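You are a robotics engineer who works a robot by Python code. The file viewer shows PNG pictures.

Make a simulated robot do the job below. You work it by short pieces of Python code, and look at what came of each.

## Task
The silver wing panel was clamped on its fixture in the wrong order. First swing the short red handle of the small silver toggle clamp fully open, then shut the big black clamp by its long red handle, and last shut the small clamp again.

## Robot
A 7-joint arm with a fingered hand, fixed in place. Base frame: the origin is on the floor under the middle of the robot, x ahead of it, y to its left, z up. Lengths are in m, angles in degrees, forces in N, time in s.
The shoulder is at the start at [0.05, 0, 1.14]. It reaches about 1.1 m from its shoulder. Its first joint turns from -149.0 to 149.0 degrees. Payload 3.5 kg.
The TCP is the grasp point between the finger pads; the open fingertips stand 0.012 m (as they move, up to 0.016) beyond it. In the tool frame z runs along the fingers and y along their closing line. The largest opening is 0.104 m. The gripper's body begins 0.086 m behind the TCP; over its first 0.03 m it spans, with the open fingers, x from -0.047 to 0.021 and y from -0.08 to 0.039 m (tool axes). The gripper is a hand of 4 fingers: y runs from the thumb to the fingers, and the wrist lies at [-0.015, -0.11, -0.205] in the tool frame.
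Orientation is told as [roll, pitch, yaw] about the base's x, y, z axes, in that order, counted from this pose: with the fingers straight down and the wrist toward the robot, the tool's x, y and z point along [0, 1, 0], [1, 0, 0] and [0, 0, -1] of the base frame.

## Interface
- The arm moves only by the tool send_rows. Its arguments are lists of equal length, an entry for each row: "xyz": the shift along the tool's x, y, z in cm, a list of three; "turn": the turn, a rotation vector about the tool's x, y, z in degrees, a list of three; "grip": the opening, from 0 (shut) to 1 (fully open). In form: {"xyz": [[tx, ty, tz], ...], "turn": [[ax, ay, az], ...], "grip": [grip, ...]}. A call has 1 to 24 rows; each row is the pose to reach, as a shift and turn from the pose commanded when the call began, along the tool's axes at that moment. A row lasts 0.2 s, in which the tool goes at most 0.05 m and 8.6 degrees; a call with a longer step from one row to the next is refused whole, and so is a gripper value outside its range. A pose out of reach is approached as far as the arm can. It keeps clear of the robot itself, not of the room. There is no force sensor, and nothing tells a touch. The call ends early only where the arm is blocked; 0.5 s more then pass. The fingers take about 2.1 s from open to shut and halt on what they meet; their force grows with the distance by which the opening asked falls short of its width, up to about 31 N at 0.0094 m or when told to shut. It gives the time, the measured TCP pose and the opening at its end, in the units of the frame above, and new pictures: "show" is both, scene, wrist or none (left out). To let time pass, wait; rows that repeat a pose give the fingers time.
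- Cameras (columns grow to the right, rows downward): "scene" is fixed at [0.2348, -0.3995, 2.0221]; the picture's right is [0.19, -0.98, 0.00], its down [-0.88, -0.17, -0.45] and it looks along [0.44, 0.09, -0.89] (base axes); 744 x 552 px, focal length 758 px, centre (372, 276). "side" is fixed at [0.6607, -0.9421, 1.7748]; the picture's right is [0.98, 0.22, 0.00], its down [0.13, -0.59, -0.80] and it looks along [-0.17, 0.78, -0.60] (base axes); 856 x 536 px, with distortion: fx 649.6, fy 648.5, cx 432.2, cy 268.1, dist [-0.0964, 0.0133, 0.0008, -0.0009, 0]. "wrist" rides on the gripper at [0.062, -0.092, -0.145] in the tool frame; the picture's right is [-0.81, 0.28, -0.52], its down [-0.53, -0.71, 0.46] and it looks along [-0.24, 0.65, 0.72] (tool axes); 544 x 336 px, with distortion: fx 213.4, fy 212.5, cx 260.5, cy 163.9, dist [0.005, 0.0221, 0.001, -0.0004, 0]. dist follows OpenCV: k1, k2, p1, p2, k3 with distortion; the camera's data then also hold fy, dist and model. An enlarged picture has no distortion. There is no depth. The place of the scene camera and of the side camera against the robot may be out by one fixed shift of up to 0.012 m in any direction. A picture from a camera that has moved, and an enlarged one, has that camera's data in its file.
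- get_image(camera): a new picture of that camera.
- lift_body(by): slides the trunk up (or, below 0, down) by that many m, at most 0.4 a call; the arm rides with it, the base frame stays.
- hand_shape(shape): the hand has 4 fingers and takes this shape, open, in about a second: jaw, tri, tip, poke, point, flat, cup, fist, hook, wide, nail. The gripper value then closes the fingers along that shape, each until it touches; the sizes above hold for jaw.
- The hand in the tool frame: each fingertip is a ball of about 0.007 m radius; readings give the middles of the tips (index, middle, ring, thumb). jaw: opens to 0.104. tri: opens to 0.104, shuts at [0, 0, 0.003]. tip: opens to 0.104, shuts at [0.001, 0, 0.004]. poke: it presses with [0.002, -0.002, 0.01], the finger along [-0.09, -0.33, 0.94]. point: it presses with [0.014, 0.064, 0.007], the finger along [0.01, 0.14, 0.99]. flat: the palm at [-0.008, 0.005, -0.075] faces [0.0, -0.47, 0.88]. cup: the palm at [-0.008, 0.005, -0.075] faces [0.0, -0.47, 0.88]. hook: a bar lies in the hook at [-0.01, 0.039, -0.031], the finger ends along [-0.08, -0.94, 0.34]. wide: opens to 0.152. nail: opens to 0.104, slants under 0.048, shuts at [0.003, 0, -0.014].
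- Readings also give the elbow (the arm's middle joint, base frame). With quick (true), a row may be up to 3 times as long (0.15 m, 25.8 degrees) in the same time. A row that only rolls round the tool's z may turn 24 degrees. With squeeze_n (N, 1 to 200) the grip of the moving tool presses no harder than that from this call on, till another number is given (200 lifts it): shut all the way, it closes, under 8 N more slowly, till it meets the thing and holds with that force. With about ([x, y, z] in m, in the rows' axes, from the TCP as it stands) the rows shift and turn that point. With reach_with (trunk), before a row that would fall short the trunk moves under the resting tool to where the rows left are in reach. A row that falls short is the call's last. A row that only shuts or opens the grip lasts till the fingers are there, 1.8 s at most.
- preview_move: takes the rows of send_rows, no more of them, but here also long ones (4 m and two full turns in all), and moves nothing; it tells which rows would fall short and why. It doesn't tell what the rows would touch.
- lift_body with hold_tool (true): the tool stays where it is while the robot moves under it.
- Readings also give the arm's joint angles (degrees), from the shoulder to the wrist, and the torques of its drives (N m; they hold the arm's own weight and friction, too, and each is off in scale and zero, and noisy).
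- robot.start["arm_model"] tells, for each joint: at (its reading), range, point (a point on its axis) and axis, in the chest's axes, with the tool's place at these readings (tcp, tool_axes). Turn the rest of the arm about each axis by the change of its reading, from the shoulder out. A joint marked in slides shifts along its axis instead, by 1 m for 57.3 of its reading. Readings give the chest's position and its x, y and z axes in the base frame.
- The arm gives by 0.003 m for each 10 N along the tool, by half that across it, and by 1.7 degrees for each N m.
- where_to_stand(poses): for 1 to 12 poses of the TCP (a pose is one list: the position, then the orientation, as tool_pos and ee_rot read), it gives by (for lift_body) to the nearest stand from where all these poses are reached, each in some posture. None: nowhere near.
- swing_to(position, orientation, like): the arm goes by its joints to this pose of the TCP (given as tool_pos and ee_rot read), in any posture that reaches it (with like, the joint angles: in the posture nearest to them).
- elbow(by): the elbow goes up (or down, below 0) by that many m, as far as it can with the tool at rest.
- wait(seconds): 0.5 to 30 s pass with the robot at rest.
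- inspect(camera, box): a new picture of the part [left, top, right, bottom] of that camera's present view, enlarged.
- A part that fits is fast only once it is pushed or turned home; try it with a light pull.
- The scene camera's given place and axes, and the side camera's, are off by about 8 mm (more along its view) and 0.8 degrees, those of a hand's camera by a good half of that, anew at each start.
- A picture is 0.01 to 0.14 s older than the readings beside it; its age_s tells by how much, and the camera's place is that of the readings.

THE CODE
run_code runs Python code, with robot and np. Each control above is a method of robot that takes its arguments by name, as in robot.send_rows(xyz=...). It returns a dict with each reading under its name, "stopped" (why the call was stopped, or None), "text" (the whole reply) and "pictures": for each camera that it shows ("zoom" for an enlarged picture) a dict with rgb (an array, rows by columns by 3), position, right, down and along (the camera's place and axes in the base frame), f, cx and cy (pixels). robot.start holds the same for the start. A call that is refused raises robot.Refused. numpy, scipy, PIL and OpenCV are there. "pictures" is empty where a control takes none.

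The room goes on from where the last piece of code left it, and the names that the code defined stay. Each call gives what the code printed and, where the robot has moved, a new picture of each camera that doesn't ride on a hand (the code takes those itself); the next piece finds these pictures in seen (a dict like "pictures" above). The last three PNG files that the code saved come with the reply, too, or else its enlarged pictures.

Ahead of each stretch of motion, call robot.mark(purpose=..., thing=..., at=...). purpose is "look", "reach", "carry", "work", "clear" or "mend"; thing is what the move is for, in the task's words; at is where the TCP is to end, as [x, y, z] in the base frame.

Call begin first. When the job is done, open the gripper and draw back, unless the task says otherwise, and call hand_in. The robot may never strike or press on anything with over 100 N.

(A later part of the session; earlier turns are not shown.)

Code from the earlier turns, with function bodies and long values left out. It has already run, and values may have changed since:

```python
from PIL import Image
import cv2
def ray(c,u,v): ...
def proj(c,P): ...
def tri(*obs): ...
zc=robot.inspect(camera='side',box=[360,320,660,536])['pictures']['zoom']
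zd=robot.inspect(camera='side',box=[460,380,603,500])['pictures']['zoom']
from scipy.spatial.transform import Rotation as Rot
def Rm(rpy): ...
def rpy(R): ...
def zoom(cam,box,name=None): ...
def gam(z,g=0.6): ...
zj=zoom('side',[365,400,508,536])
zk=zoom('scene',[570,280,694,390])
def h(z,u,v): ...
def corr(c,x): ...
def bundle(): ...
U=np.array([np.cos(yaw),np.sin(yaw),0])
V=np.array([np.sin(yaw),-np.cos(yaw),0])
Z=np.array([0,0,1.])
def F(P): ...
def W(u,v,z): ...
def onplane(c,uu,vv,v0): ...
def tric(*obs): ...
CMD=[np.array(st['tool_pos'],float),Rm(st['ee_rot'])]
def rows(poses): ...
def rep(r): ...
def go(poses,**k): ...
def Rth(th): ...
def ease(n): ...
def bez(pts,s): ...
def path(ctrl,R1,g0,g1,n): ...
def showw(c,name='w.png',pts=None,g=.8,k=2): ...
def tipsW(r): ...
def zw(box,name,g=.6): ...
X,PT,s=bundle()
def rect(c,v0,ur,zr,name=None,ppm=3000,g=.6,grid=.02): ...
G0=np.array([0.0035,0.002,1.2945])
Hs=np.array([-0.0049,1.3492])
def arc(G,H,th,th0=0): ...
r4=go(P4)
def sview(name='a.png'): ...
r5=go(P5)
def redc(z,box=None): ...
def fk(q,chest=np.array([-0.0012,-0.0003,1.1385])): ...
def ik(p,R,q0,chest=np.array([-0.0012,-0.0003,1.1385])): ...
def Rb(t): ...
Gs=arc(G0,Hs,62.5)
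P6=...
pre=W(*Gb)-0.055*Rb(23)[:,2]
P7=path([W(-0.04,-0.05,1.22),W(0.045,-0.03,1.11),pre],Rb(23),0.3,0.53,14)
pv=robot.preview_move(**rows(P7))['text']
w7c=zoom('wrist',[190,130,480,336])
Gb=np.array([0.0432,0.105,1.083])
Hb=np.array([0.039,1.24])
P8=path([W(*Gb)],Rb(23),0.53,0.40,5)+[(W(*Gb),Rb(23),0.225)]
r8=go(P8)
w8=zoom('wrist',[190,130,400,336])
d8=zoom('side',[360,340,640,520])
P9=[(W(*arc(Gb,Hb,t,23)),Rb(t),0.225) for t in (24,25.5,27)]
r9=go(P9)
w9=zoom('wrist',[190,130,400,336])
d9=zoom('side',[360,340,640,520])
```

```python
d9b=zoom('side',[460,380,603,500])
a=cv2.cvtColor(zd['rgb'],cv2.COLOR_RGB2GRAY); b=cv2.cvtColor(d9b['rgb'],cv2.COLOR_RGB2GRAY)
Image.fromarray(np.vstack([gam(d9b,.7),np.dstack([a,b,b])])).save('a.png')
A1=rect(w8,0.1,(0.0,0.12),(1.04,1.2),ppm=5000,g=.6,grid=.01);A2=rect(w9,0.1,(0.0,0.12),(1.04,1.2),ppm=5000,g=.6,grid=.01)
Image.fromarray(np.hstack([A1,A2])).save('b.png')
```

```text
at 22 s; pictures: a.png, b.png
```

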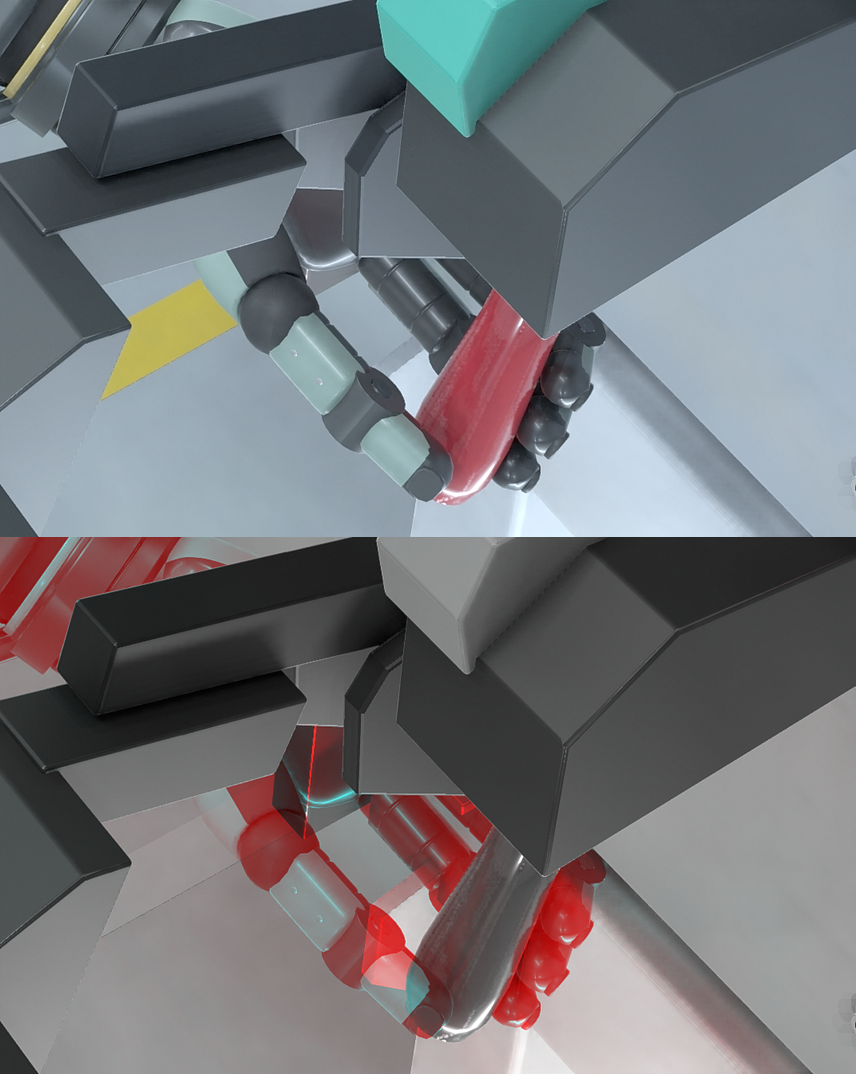

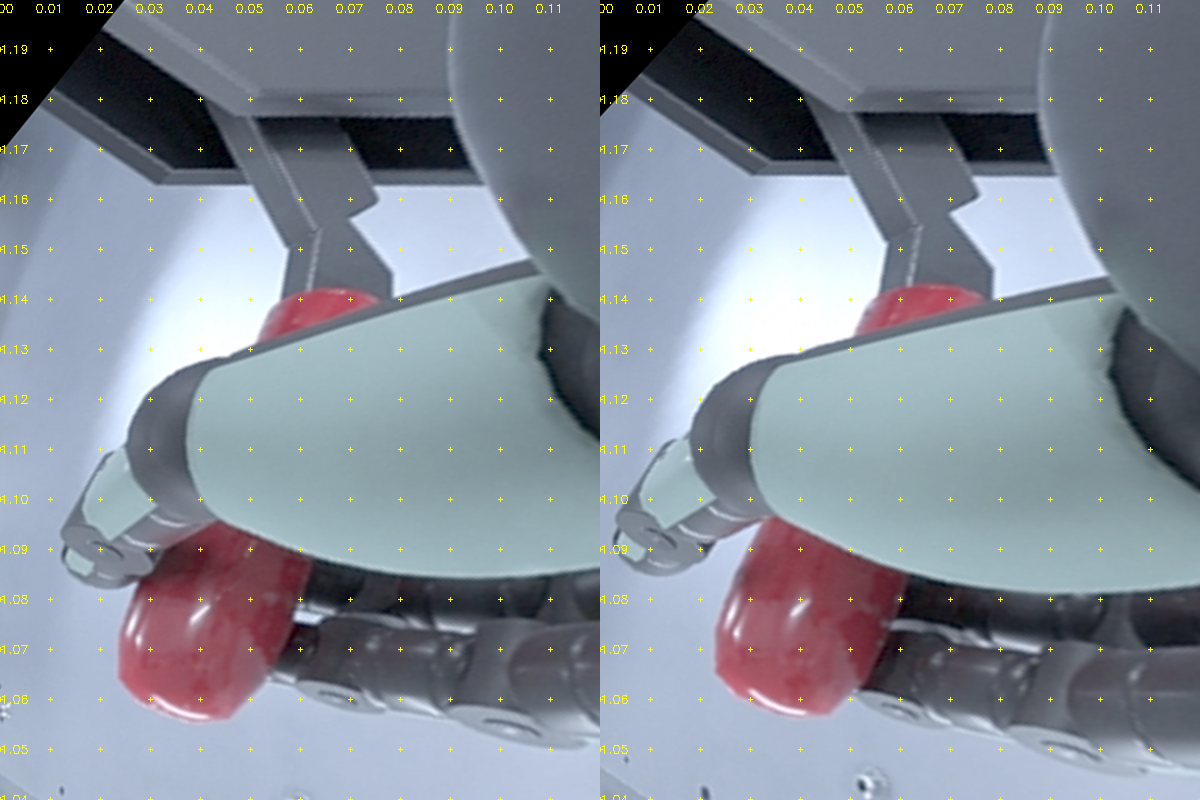

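```python
def shift(za_,zb_,box):
    a=cv2.cvtColor(za_['rgb'],cv2.COLOR_RGB2GRAY).astype(np.float32); b=cv2.cvtColor(zb_['rgb'],cv2.COLOR_RGB2GRAY).astype(np.float32)
    l,t,r_,bt=box; M=np.array([[1,0,l],[0,1,t]],np.float32)
    cc,M=cv2.findTransformECC(a[t:bt,l:r_].copy(),b,M,cv2.MOTION_TRANSLATION,(3,200,1e-7),None,3)
    return round(cc,3),(M[:,2]-[l,t]).round(2)
zj2=zoom('side',[365,400,508,536]); zk2=zoom('scene',[570,280,694,390])
print('side arm end',shift(zj,zj2,(265,325,400,470)),' fixed',shift(zj,zj2,(30,260,130,350)))
print('scene arm end',shift(zk,zk2,(500,205,630,400)))
print('fixed green',shift(zd,d9b,(420,40,700,240)))
def redge(z,row):
    a=z['rgb'].astype(float); m=(a[...,0]-a[...,1])[row-2:row+3].mean(0); i=np.where(m>20)[0]; return i.min(),i.max()
for row in (310,330,350,370): print(row,redge(zd,row),redge(d9b,row))
Image.fromarray(np.hstack([cv2.resize(z['rgb'][270:520,390:590],None,fx=3,fy=3,interpolation=cv2.INTER_CUBIC) for z in (zd,d9b)])).save('a.png')
```

```text
side arm end (0.999, array([-0.03, -0.01]))  fixed (0.997, array([0.28, 0.04]))
scene arm end (0.998, array([ 0.  , -0.03]))
fixed green (1.0, array([-0.01, -0.03]))
310 (np.int64(481), np.int64(515)) (np.int64(481), np.int64(515))
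330 (np.int64(468), np.int64(533)) (np.int64(467), np.int64(533))
350 (np.int64(455), np.int64(549)) (np.int64(455), np.int64(551))
370 (np.int64(442), np.int64(540)) (np.int64(443), np.int64(543))
at 22 s; pictures: a.png
```

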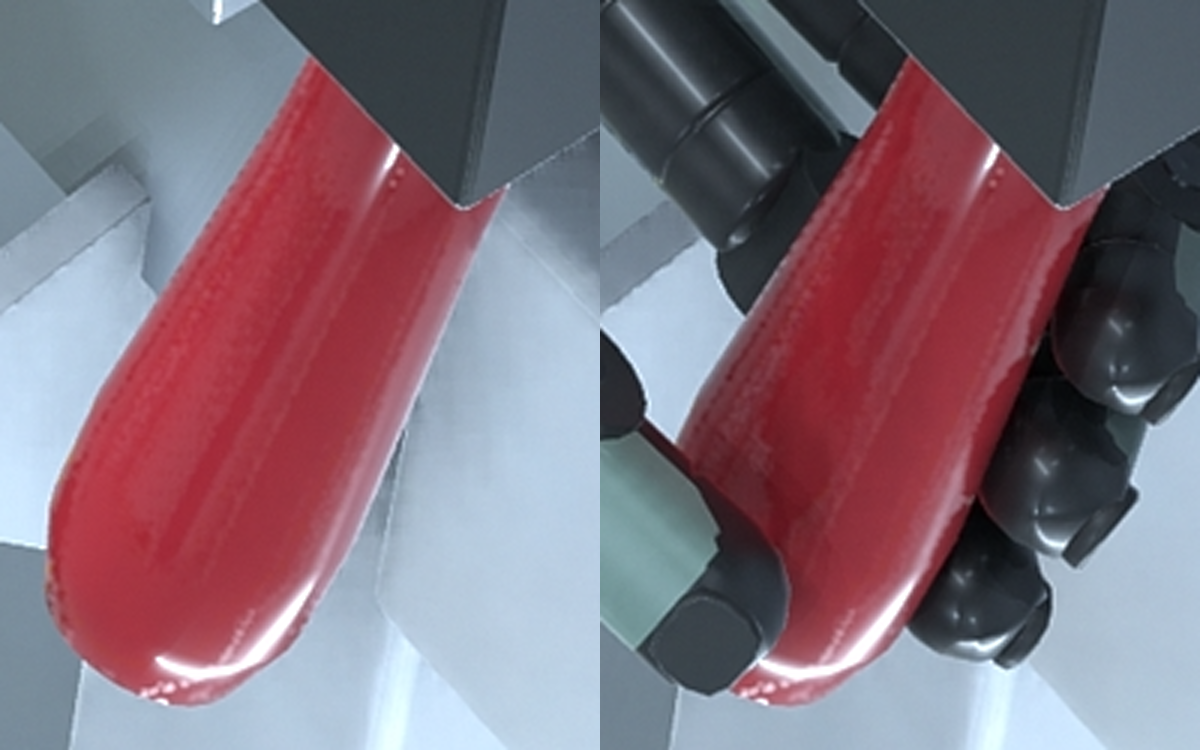

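```python
P10=[(W(*arc(Gb,Hb,t,23)),Rb(t),g) for t,g in ((27.5,0.16),(28,0.16),(28.5,0.16))]
r10=go(P10)
w10=zoom('wrist',[190,130,400,336]); d10=zoom('side',[460,380,603,500])
zj2=zoom('side',[365,400,508,536])
for row in (310,330,350,370): print(row,redge(zd,row),redge(d10,row))
try: print('side arm end',shift(zj,zj2,(265,325,400,470)))
except Exception as e: print(e)
Image.fromarray(gam(d10,.7)).save('a.png')
A2=rect(w10,0.1,(0.0,0.12),(1.04,1.2),ppm=5000,g=.6,grid=.01)
Image.fromarray(np.hstack([A1,A2])).save('b.png')
```

```text
{'t': 23.0, 'stopped': None, 'tool_pos': [0.6883, -0.4422, 1.0816], 'ee_rot': [-79.9, 28.2, 43.8], 'grip_width': 0.0196, 'joint angles': [37.9, 94.0, 5.5, 4.1, 36.5, -35.4, -148.8], 'joint torques': [4.03, 18.77, -7.17, -8.42, -0.43, 1.0, -0.02], 'fingertips': [[0.0065, 0.0207, 0.0035], [-0.0106, 0.0169, 0.0031], [-0.0284, 0.0146, 0.0003], [0.0017, -0.0065, 0.0004]], 'chest position': [0.0019, -0.0003, 1.1394]}
F [0.0317 0.109  1.0816] err [ 0.0035  0.004  -0.0017] rot err [0.121  0.195  0.3261]
310 (np.int64(481), np.int64(515)) (np.int64(480), np.int64(515))
330 (np.int64(468), np.int64(533)) (np.int64(467), np.int64(533))
350 (np.int64(455), np.int64(549)) (np.int64(455), np.int64(550))
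370 (np.int64(442), np.int64(540)) (np.int64(443), np.int64(543))
side arm end (0.999, array([-0.02, -0.03]))
at 23 s; pictures: scene, side, a.png, b.png
```

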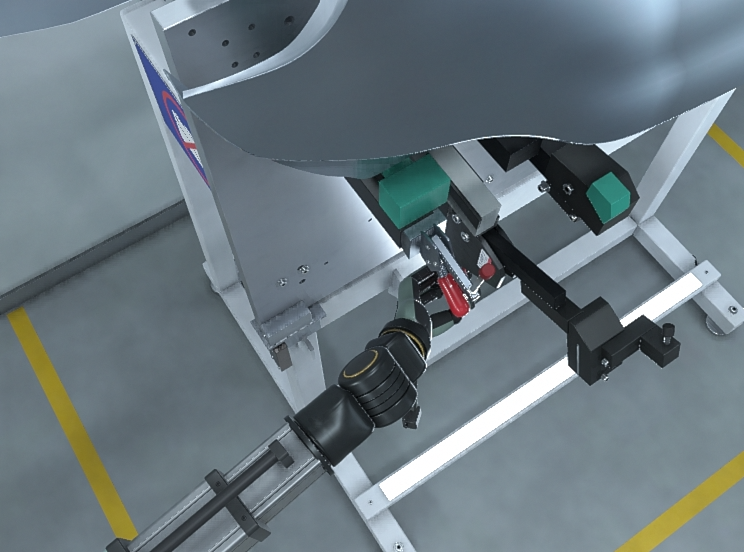

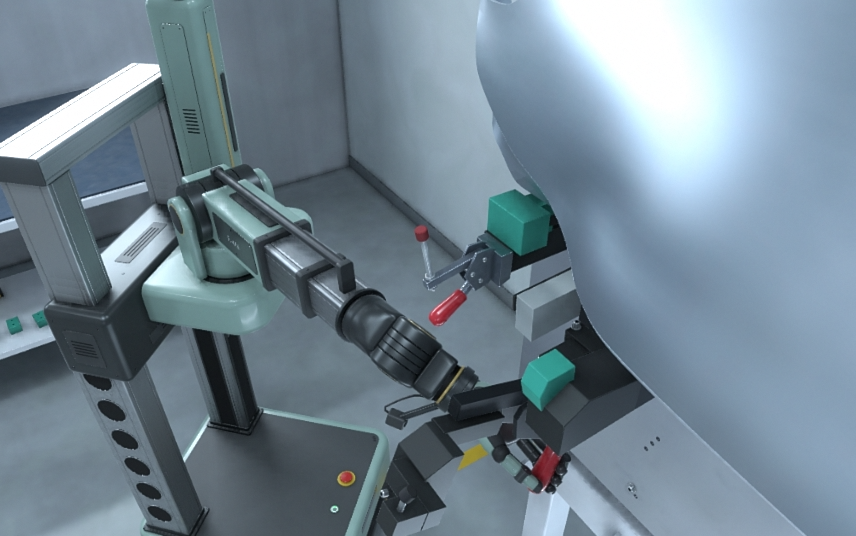

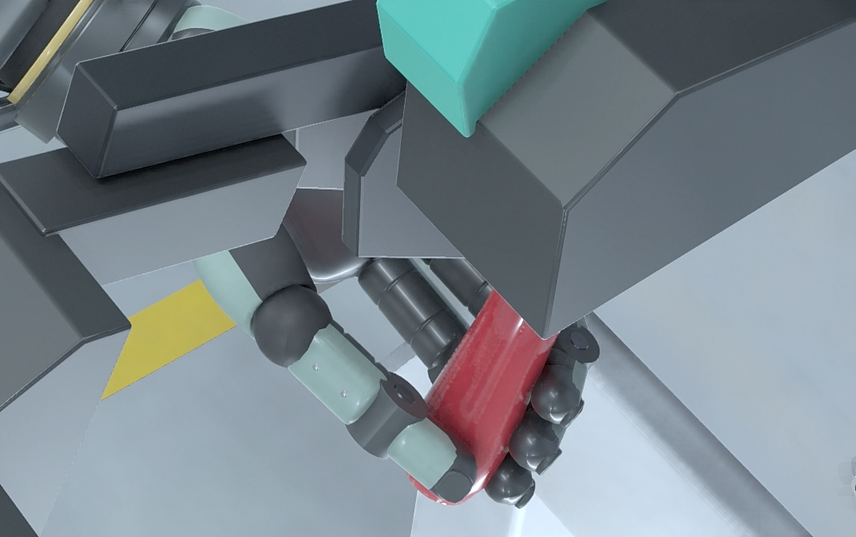

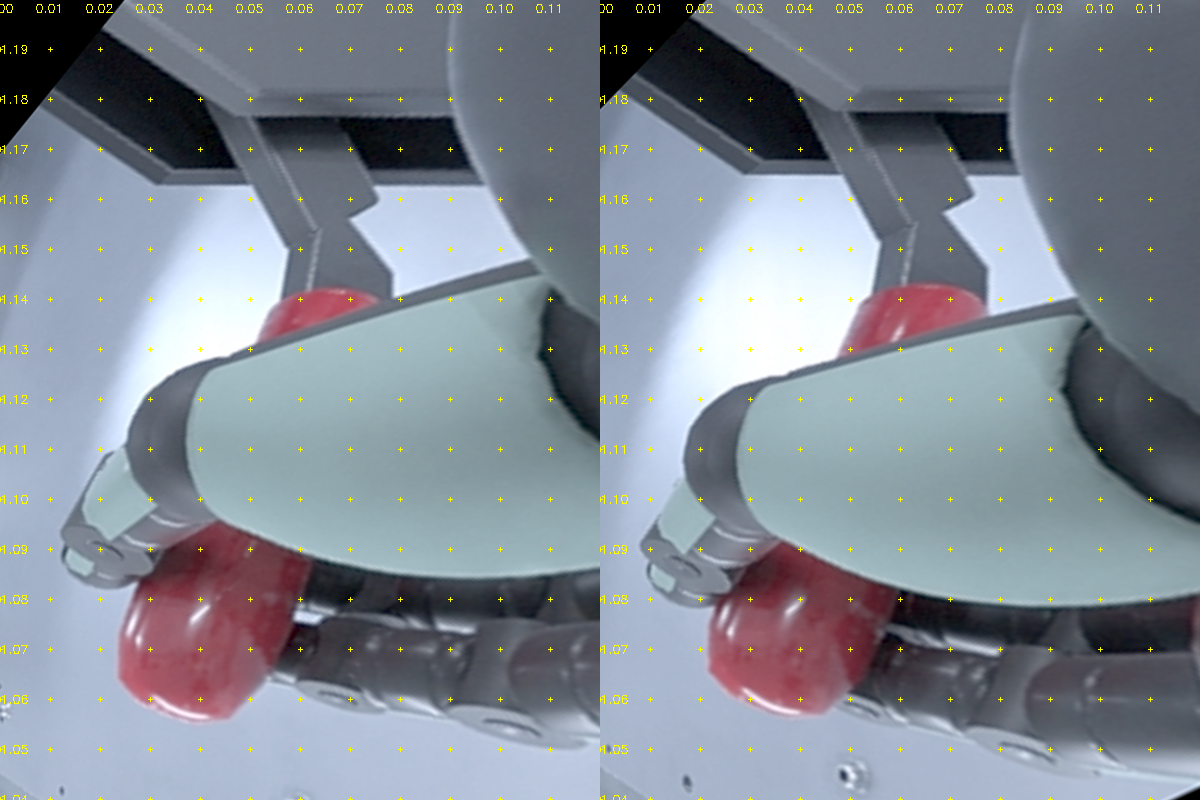

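```python
Hc=np.array([0.095,1.232])
robot.mark(purpose='work',thing='long red handle of the big black clamp',at=W(*arc(Gb,Hc,-15,23)).tolist())
P11=[(W(*arc(Gb,Hb,26.5,23)),Rb(26.5),0.23),(W(*arc(Gb,Hb,24,23)),Rb(24),0.23)]+[(W(*arc(Gb,Hc,t,23)),Rb(t),0.23) for t in (22,20,18.5,17)]
r11=go(P11)
w11=zoom('wrist',[190,130,400,336]); d11=zoom('side',[460,380,603,500])
Image.fromarray(gam(d11,.7)).save('a.png')
A2=rect(w11,0.1,(0.0,0.12),(1.04,1.2),ppm=5000,g=.6,grid=.01)
Image.fromarray(np.hstack([A1,A2])).save('b.png')
```

```text
{'t': 24.9, 'stopped': None, 'tool_pos': [0.6996, -0.4274, 1.0815], 'ee_rot': [-80.3, 17.3, 43.2], 'grip_width': 0.0239, 'joint angles': [37.3, 92.0, 5.4, 4.0, 49.4, -31.5, -151.6], 'joint torques': [-16.47, 15.26, 3.31, 2.33, 2.03, -3.24, 0.06], 'fingertips': [[0.0062, 0.0189, 0.0043], [-0.011, 0.0174, 0.0046], [-0.0283, 0.0142, -0.0007], [0.0006, -0.0231, 0.0029]], 'chest position': [-0.003, -0.0016, 1.1396]}
F [0.0501 0.1062 1.0815] err [-0.009   0.0012  0.0031] rot err [ 0.8045 -0.0641 -0.1648]
at 25 s; pictures: scene, side, a.png, b.png
```

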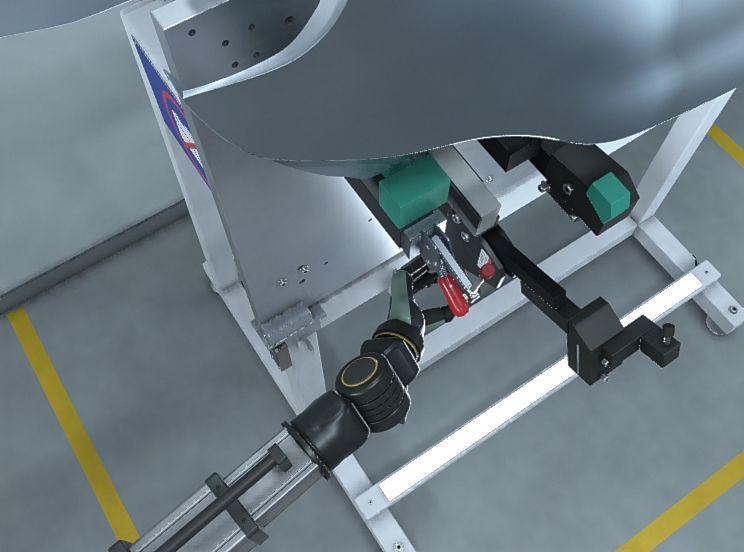

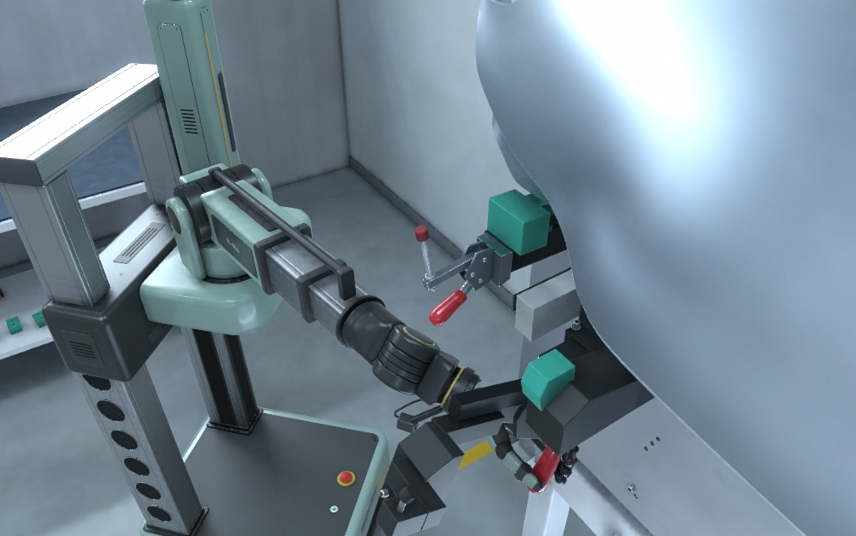

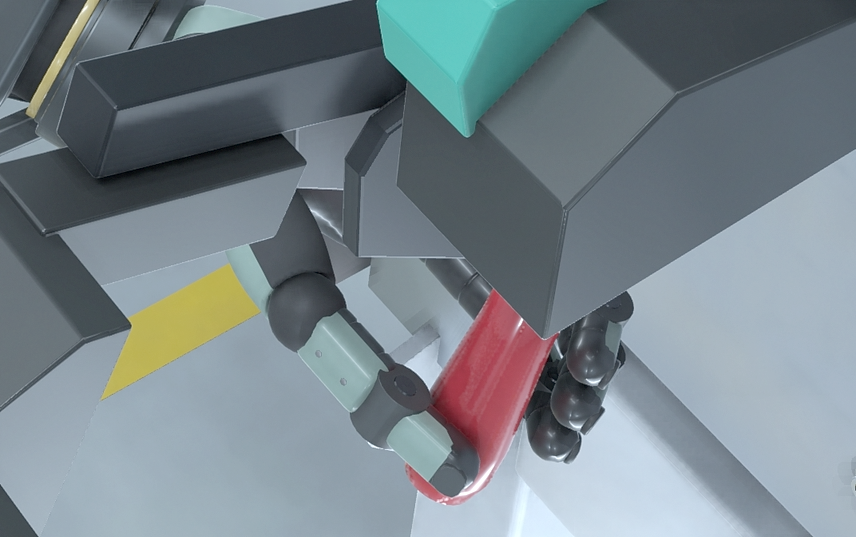

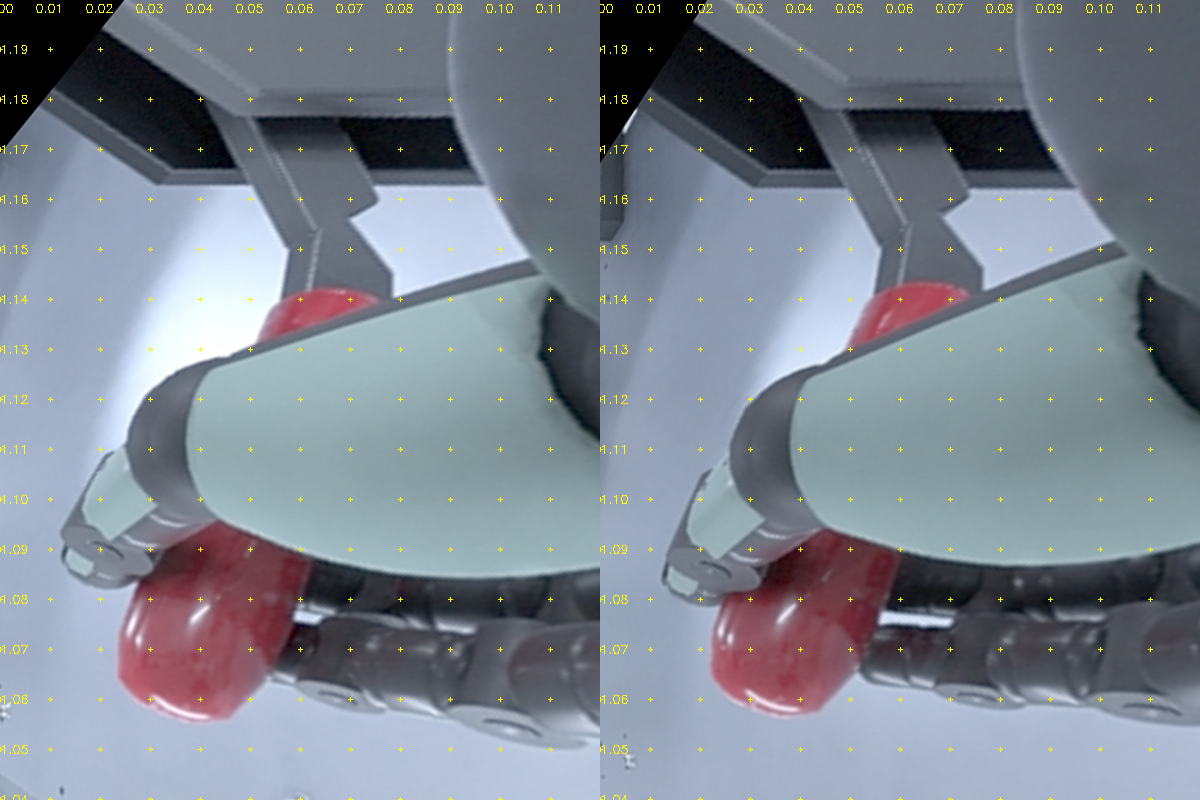

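```python
zj2=zoom('side',[365,400,508,536]); zk2=zoom('scene',[570,280,694,390])
print('side arm end',shift(zj,zj2,(265,325,400,470)))
print('scene arm end',shift(zk,zk2,(500,205,630,400)))
for row in (310,330,350,370): print(row,redge(zd,row),redge(d11,row))
def force(r,r0):
    q=np.array(r['joint angles'],float); J=[]
    for i in range(7):
        dq=np.zeros(7); dq[i]=.01
        J.append((fk(q+dq)[0]-fk(q)[0])/(.01/57.3))
    J=np.array(J); dt=np.array(r['joint torques'])-np.array(r0['joint torques'])
    f=np.linalg.lstsq(J,dt,rcond=None)[0]; return np.array([f@U,f@V,f@Z]).round(1)
for r in (r9,r10,r11): print(force(r,r8))
print(force(r5,r4))
```

```text
side arm end (0.999, array([-0.05,  0.06]))
scene arm end (0.998, array([-0.02,  0.  ]))
310 (np.int64(481), np.int64(515)) (np.int64(481), np.int64(515))
330 (np.int64(468), np.int64(533)) (np.int64(469), np.int64(534))
350 (np.int64(455), np.int64(549)) (np.int64(456), np.int64(550))
370 (np.int64(442), np.int64(540)) (np.int64(444), np.int64(542))
[-3.9 -0.6  1.9]
[-8.  -8.   3.2]
[20.5 -1.2 -2.2]
[-2.1  0.5  4.8]
at 25 s; pictures: 081_zoom.png, 082_zoom.png
```

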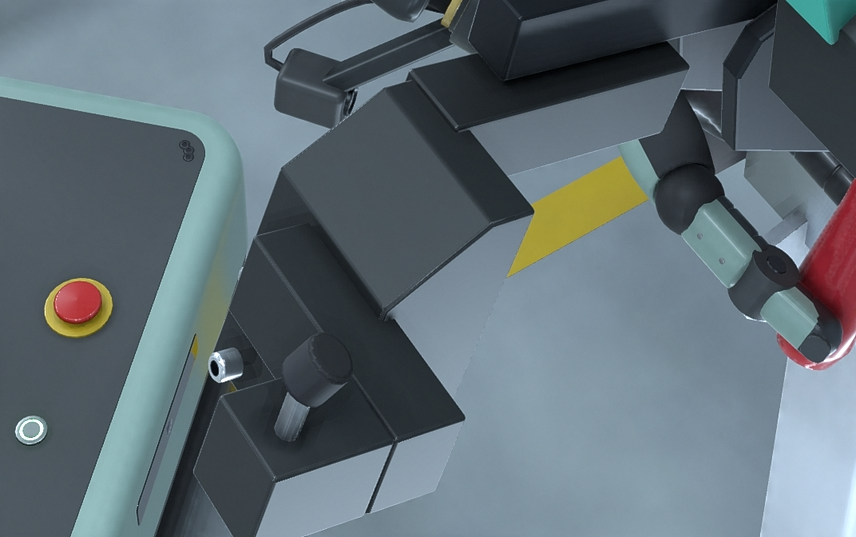

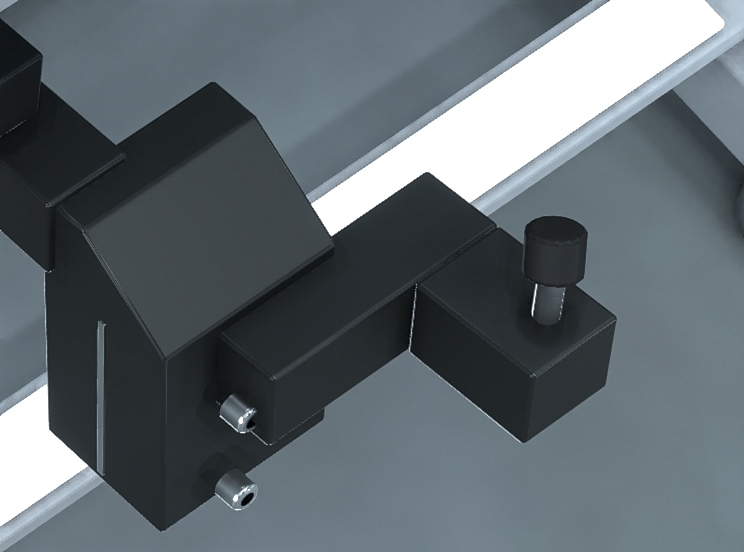

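```python
robot.mark(purpose='work',thing='long red handle of the big black clamp',at=W(*arc(Gb,Hb,93,23)).tolist())
P12=[(W(*arc(Gb,Hc,20,23)),Rb(20),0.23),(W(*Gb),Rb(23),0.23),(W(*Gb),Rb(23),0.1)]+[(W(*arc(Gb,Hb,t,23)),Rb(t),0.1) for t in (24.5,26.5,28.5,30)]
r12=go(P12); print(force(r12,r8))
w12=zoom('wrist',[190,130,400,336]); d12=zoom('side',[460,380,603,500])
Image.fromarray(gam(d12,.7)).save('a.png')
A2=rect(w12,0.1,(0.0,0.12),(1.04,1.2),ppm=5000,g=.6,grid=.01)
Image.fromarray(np.hstack([A1,A2])).save('b.png')
```

```text
{'t': 27.3, 'stopped': None, 'tool_pos': [0.6872, -0.4444, 1.083], 'ee_rot': [-80.3, 30.1, 43.3], 'grip_width': 0.0158, 'joint angles': [37.9, 94.3, 5.5, 4.1, 34.5, -35.4, -148.4], 'joint torques': [7.83, 13.99, -10.59, -12.58, -1.24, -0.01, 0.17], 'fingertips': [[0.0062, 0.0189, 0.0043], [-0.0118, 0.0137, 0.0025], [-0.0282, 0.0119, -0.0002], [-0.0021, -0.0046, -0.0001]], 'chest position': [0.0008, -0.0011, 1.1393]}
F [0.0294 0.1098 1.083 ] err [ 0.0053  0.0048 -0.0007] rot err [0.6141 0.0505 0.0051]
[-13.4 -10.6  -2.7]
at 27 s; pictures: scene, side, a.png, b.png
```

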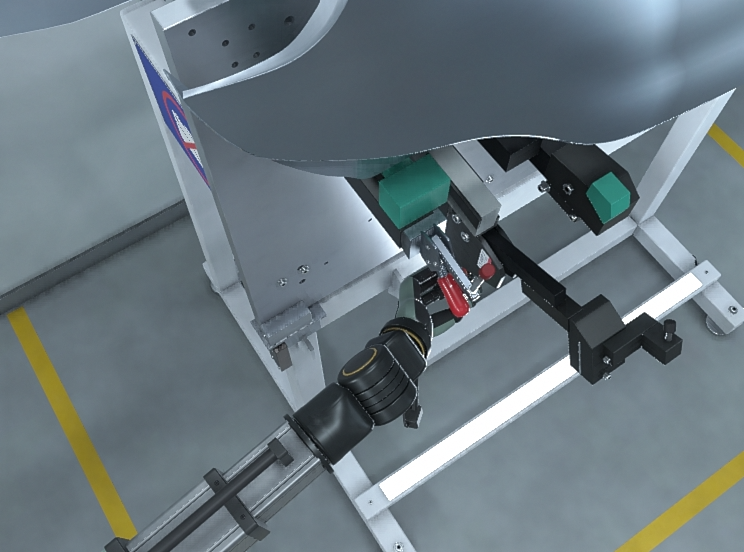

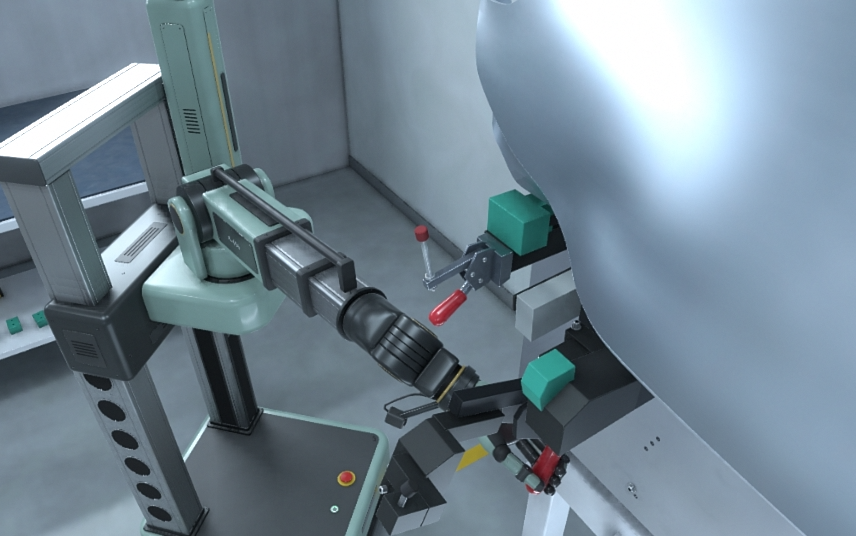

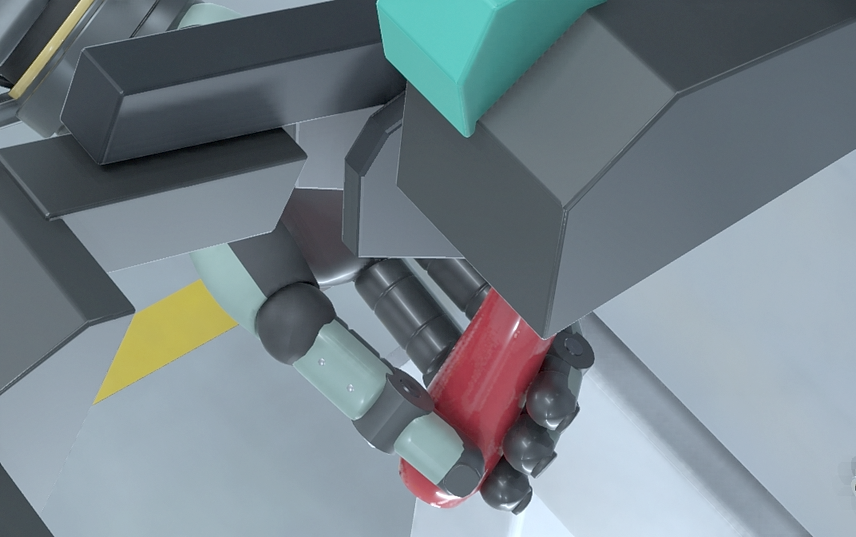

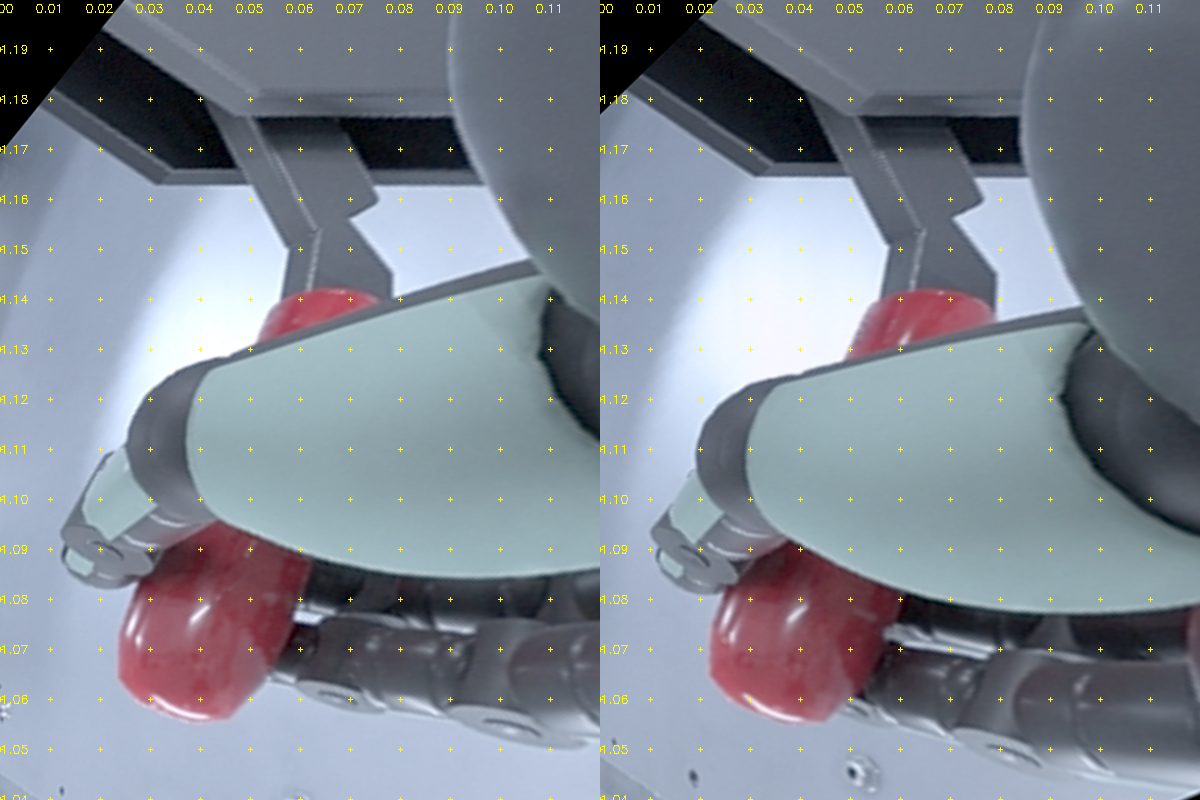

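```python
Hb=np.array([0.035,1.238]); Gb2=np.array([0.0432,0.107,1.083])
def bigpose(th,lead=6.0,rl=3.0,G=None,H=None):
    G=Gb2 if G is None else G; H=Hb if H is None else H
    return W(*arc(G,H,th+lead,23)),Rb(th+rl)
P13=[bigpose(24+18*s,6,6-3*s)+(0.1,) for s in ease(7)]
r13=go(P13); print(force(r13,r8))
w13=zoom('wrist',[190,130,400,336]); d13=zoom('side',[400,340,603,520]); s13=zoom('scene',[400,220,560,360])
Image.fromarray(gam(d13,.7)).save('a.png')
A1=rect(w8,0.1,(-0.04,0.1),(1.04,1.21),ppm=5000,g=.6,grid=.01)
A2=rect(w13,0.1,(-0.04,0.1),(1.04,1.21),ppm=5000,g=.6,grid=.01)
Image.fromarray(np.hstack([A1,A2])).save('b.png')
```

```text
{'t': 29.3, 'stopped': None, 'tool_pos': [0.655, -0.4801, 1.0934], 'ee_rot': [-80.4, 45.1, 43.4], 'grip_width': 0.0128, 'joint angles': [39.9, 96.8, 5.6, 4.2, 21.1, -41.1, -150.0], 'joint torques': [6.65, 16.88, -10.99, -12.96, -1.17, -0.46, 0.15], 'fingertips': [[0.0048, 0.0154, 0.0042], [-0.0123, 0.0129, 0.0026], [-0.0282, 0.013, 0.0], [-0.0006, -0.0017, -0.0006]], 'chest position': [0.0017, -0.0016, 1.1405]}
F [-0.0186  0.1132  1.0934] err [ 0.0045  0.0062 -0.0007] rot err [ 0.4347  0.0246 -0.0264]
[-11.3 -12.    0.8]
at 29 s; pictures: scene, side, a.png, b.png
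```

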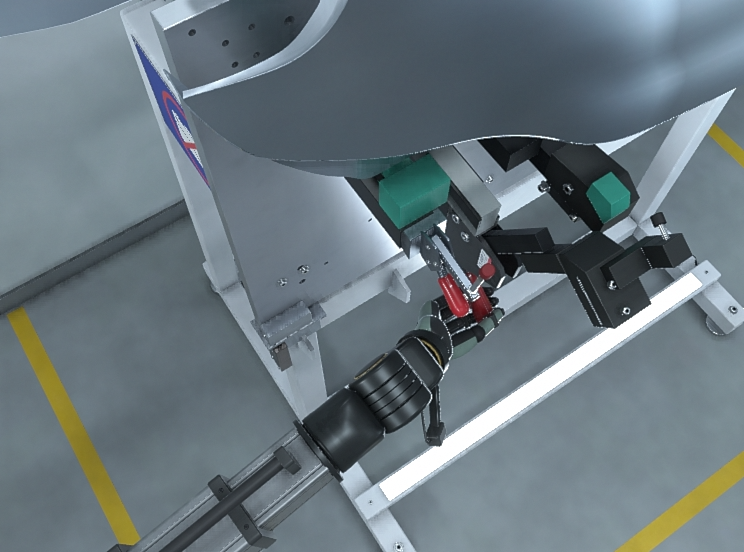

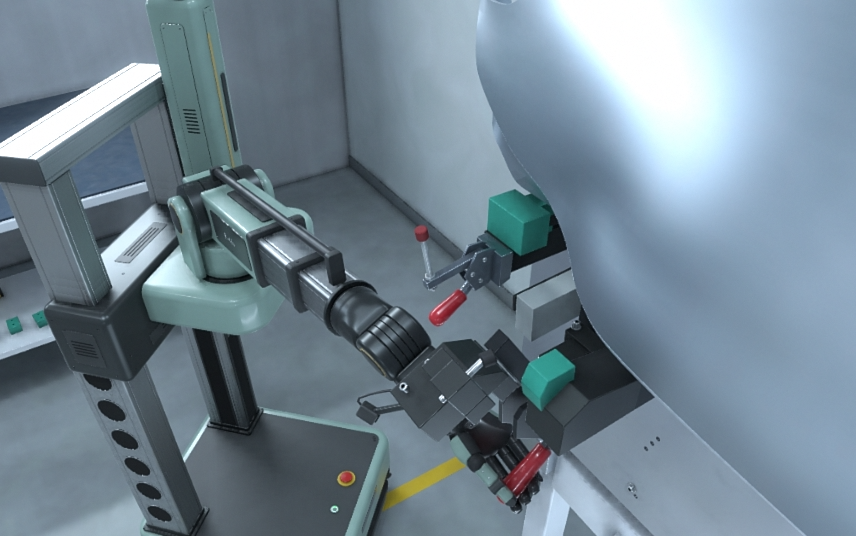

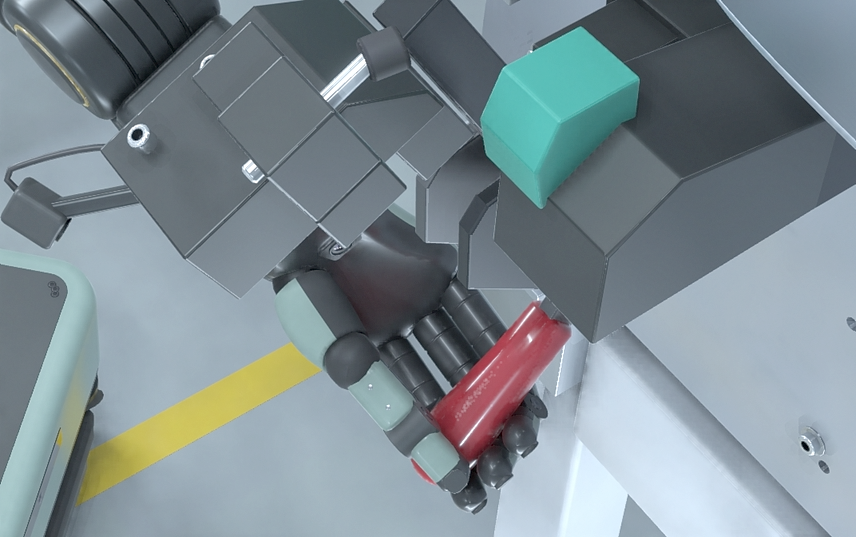

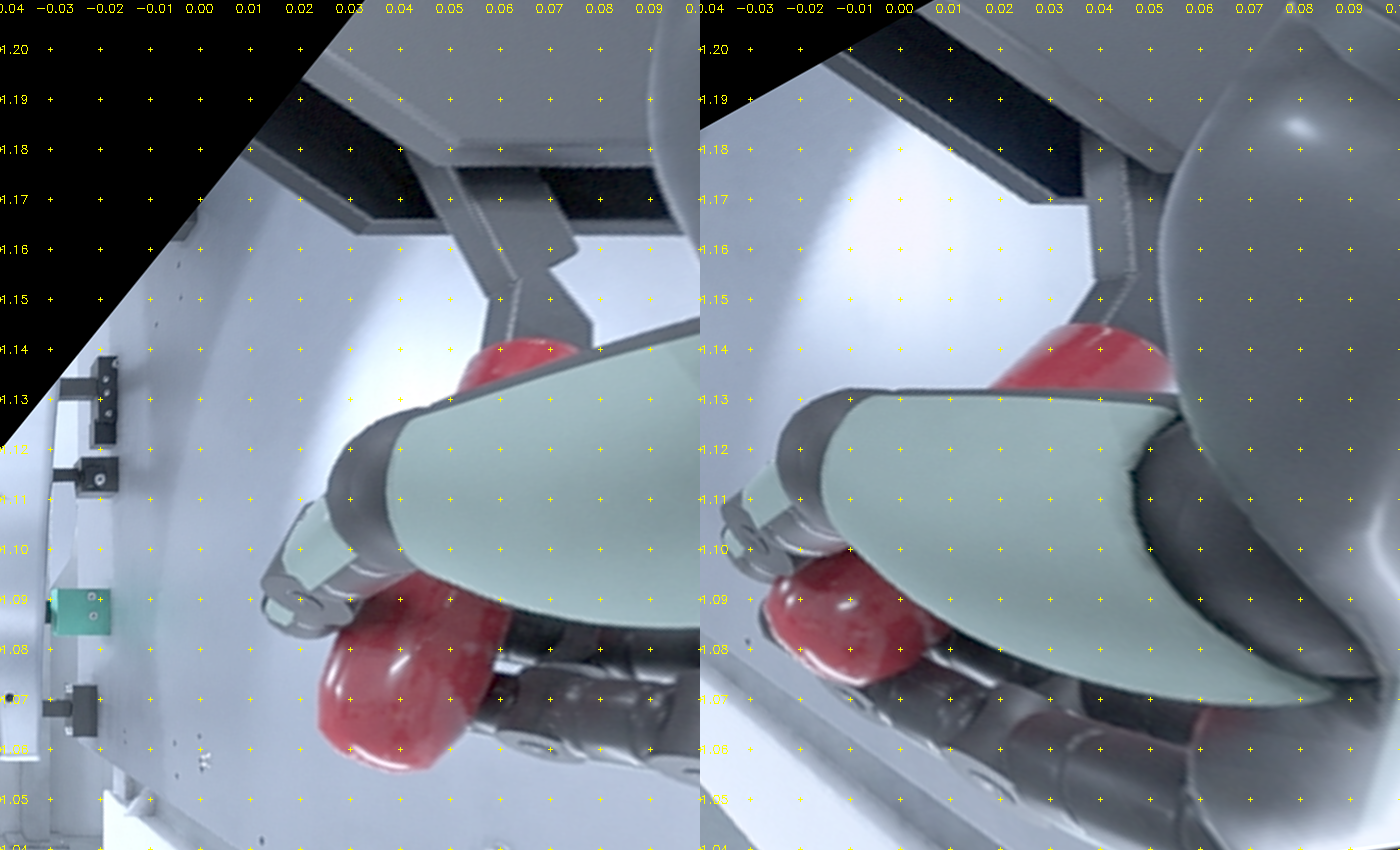

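```python
A1=rect(zc,0.1,(-0.05,0.11),(1.04,1.21),ppm=4500,g=.7,grid=.01)
A2=rect(d13,0.1,(-0.05,0.11),(1.04,1.21),ppm=4500,g=.7,grid=.01)
Image.fromarray(np.hstack([A1,A2])).save('a.png')
s13b=zoom('scene',[560,190,710,340]); Image.fromarray(gam(s13b)).save('b.png')
w13b=zw([280,190,400,310],'c.png',.5)
```

```text
at 29 s; pictures: a.png, b.png, c.png
```

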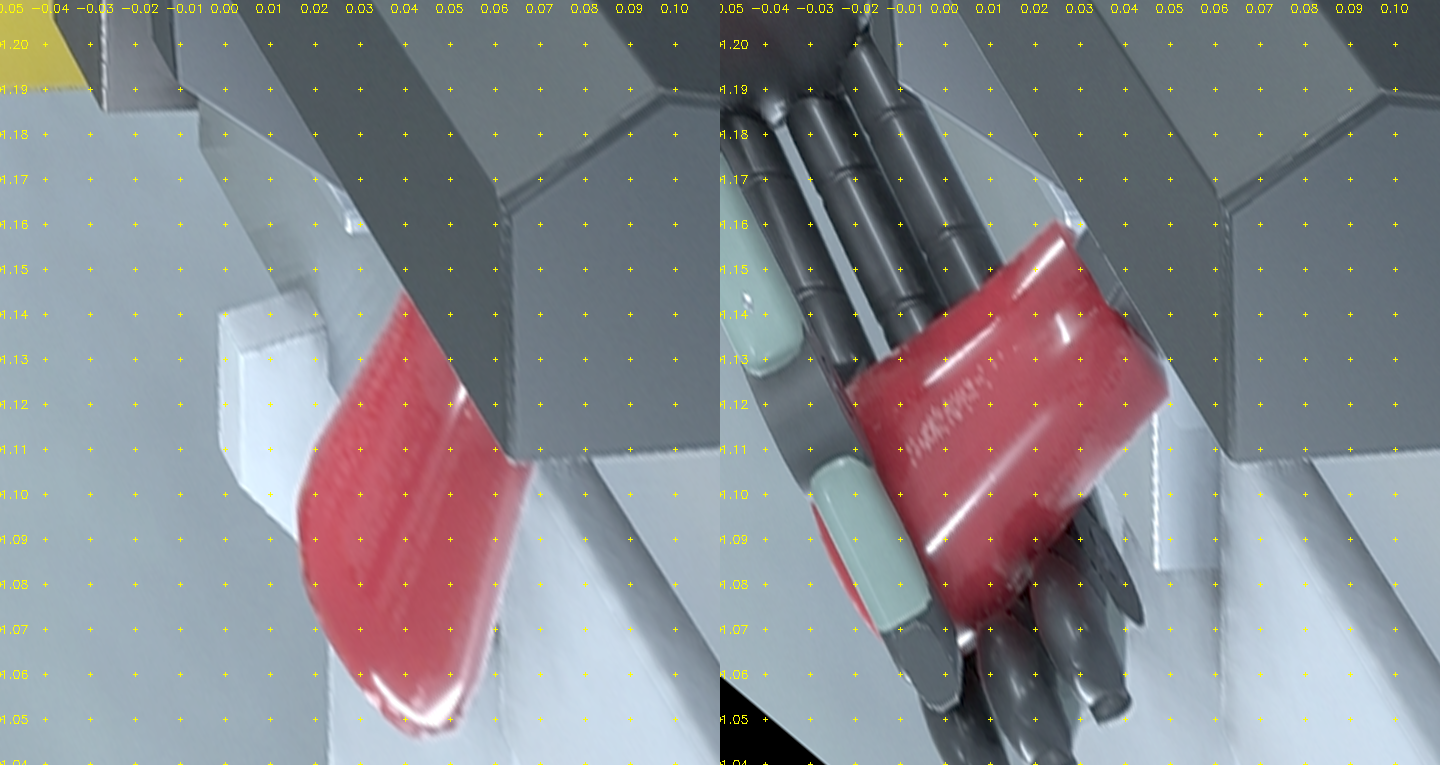

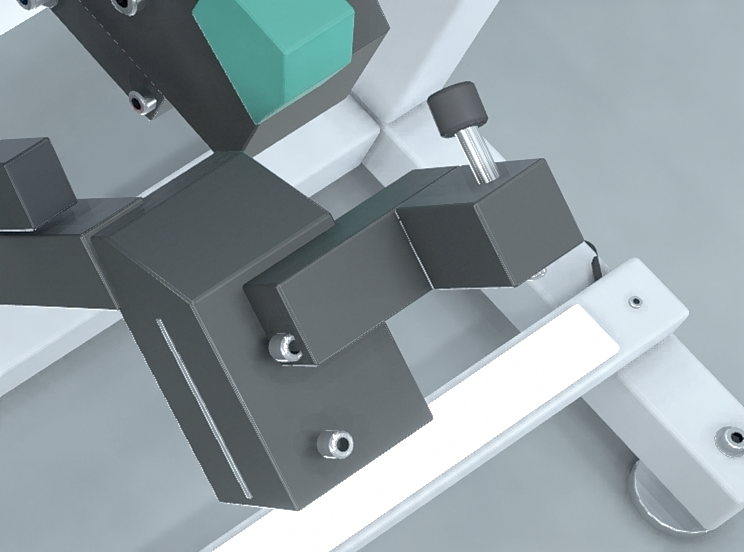

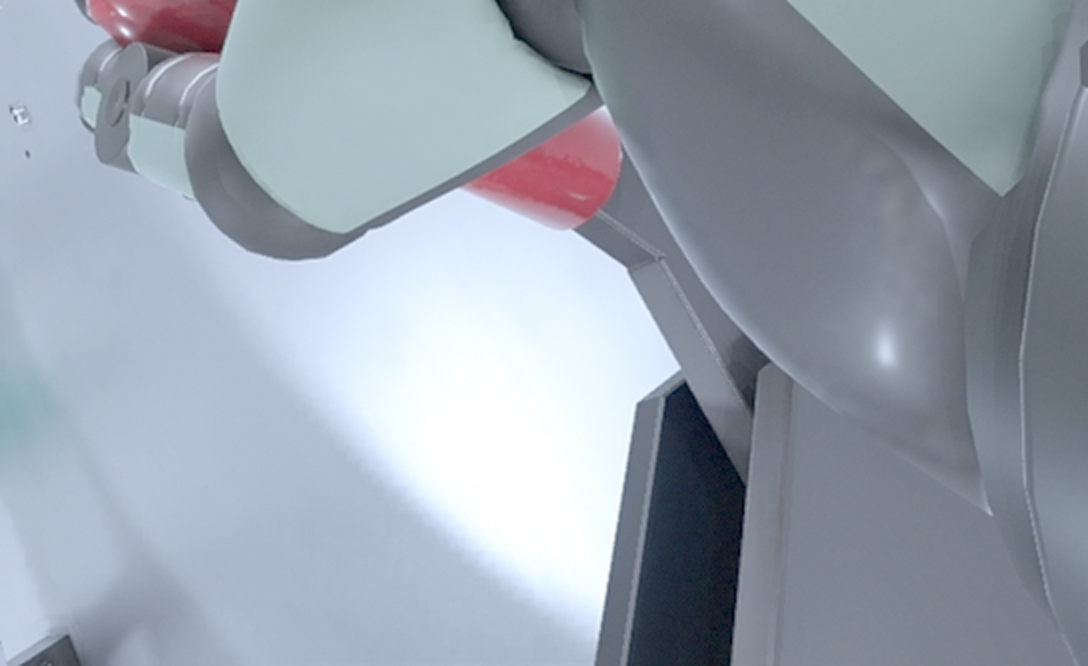

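```python
A0=np.array([0.039,1.247])
def armang(z,p5,p6):
    out=[]
    for n,p in (('b5',p5),('b6',p6)):
        f0=F(PT[n]); f=onplane(z,*p,f0[1]); a0=f0[[0,2]]-A0; a=f[[0,2]]-A0
        out.append((round(np.degrees(np.arctan2(a[1],-a[0])-np.arctan2(a0[1],-a0[0])),1),round(np.linalg.norm(a)-np.linalg.norm(a0),4)))
    return out
print(armang(s13b,(542,160),(476,204)))
HB=np.array([0.048,1.192]); B0=np.array([0.0385,0.1,1.070])
def hp(th,a=0.012,b=0.013,v=0.108,rl=0,ty=10,tx=0):
    ball=arc(B0,HB,th,22.6); ball[1]=v; Rh=Rth(th)
    return W(*ball)-a*Rh[:,0]-b*Rh[:,1], Rth(th+rl)@Rot.from_euler('xy',[tx,ty],degrees=True).as_matrix()
print(F(CMD[0]),F(hp(48,-0.001,0.013,0.107)[0]),arc(B0,HB,48,22.6))
q=np.array(r13['joint angles'],float)
for t in (48,60,75,90,105,115,125):
    p,R=hp(t); q=ik(p,R,q); print(t,F(p),q.round(1),'cam',F(p+R@[0.062,-0.092,-0.145]),'wrist',F(p+R@[-0.015,-0.11,-0.205]))
```

```text
[(np.float64(34.9), np.float64(-0.0007)), (np.float64(35.0), np.float64(0.0012))]
[-0.0231  0.107   1.0941] [-0.0224  0.107   1.0949] [-0.0129  0.1     1.0859]
48 [-0.0127  0.108   1.1036] [  38.8   98.1    4.9    4.9   17.   -42.8 -148.5] cam [-0.1009 -0.0456  1.1479] wrist [-0.0489 -0.0913  1.219 ]
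60 [-0.0298  0.108   1.1181] [  38.   100.     5.     5.     5.5  -46.4 -149.1] cam [-0.1068 -0.0456  1.1798] wrist [-0.0411 -0.0913  1.2386]
75 [-0.0462  0.108   1.1408] [  36.5  102.1    5.2    5.2   -8.1  -50.7 -151. ] cam [-0.1047 -0.0456  1.2203] wrist [-0.026  -0.0913  1.26  ]
90 [-0.0563  0.108   1.1669] [  34.5  103.6    5.4    5.4  -21.1  -54.5 -154. ] cam [-0.0922 -0.0456  1.2589] wrist [-0.0059 -0.0913  1.2769]
105 [-0.0592  0.108   1.1947] [  32.1  104.5    5.6    5.6  -33.8  -57.6 -157.7] cam [-0.0701 -0.0456  1.2929] wrist [ 0.0179 -0.0913  1.2879]
115 [-0.0571  0.108   1.2133] [  30.5  104.8    5.8    5.8  -42.1  -59.3 -160.5] cam [-0.0508 -0.0456  1.3119] wrist [ 0.035  -0.0913  1.2917]
125 [-0.0518  0.108   1.2312] [  28.8  104.7    5.9    5.9  -50.3  -60.6 -163.5] cam [-0.0284 -0.0456  1.3272] wrist [ 0.0525 -0.0913  1.2925]
at 29 s; pictures: none, as the robot has not moved
```

```python
P14=[hp(48+42*s,a=-0.001+0.014*min(1,s*1.6),b=0.013-0.003*s,v=0.107,rl=-3+3*s)+(0.1,) for s in ease(11)]
r14=go(P14); print(force(r14,r8))
w14=zoom('wrist',[190,130,400,336]); d14=zoom('side',[400,180,680,520],'a.png'); s14=zoom('scene',[480,90,700,290],'c.png')
A2=rect(w14,0.1,(-0.1,0.06),(1.11,1.25),'b.png',ppm=5000,g=.6,grid=.01)
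```

```text
{'t': 32.2, 'stopped': None, 'tool_pos': [0.6274, -0.5075, 1.1603], 'ee_rot': [124.0, 89.6, -112.6], 'grip_width': 0.0141, 'joint angles': [34.4, 102.8, 6.1, 4.8, -22.1, -53.8, -153.2], 'joint torques': [-6.82, 25.88, -0.24, -3.52, 0.17, 1.48, -0.34], 'fingertips': [[0.0064, 0.0209, 0.0047], [-0.0111, 0.0154, 0.0039], [-0.0282, 0.013, 0.0], [0.0019, -0.0031, -0.0005]], 'chest position': [0.0, -0.002, 1.1393]}
F [-0.0575  0.1137  1.1603] err [-0.0022  0.0067 -0.0036] rot err [ 0.2219  0.6    -0.3328]
[ 7.1 -7.2 11.6]
at 32 s; pictures: scene, side, a.png, c.png, b.png
```

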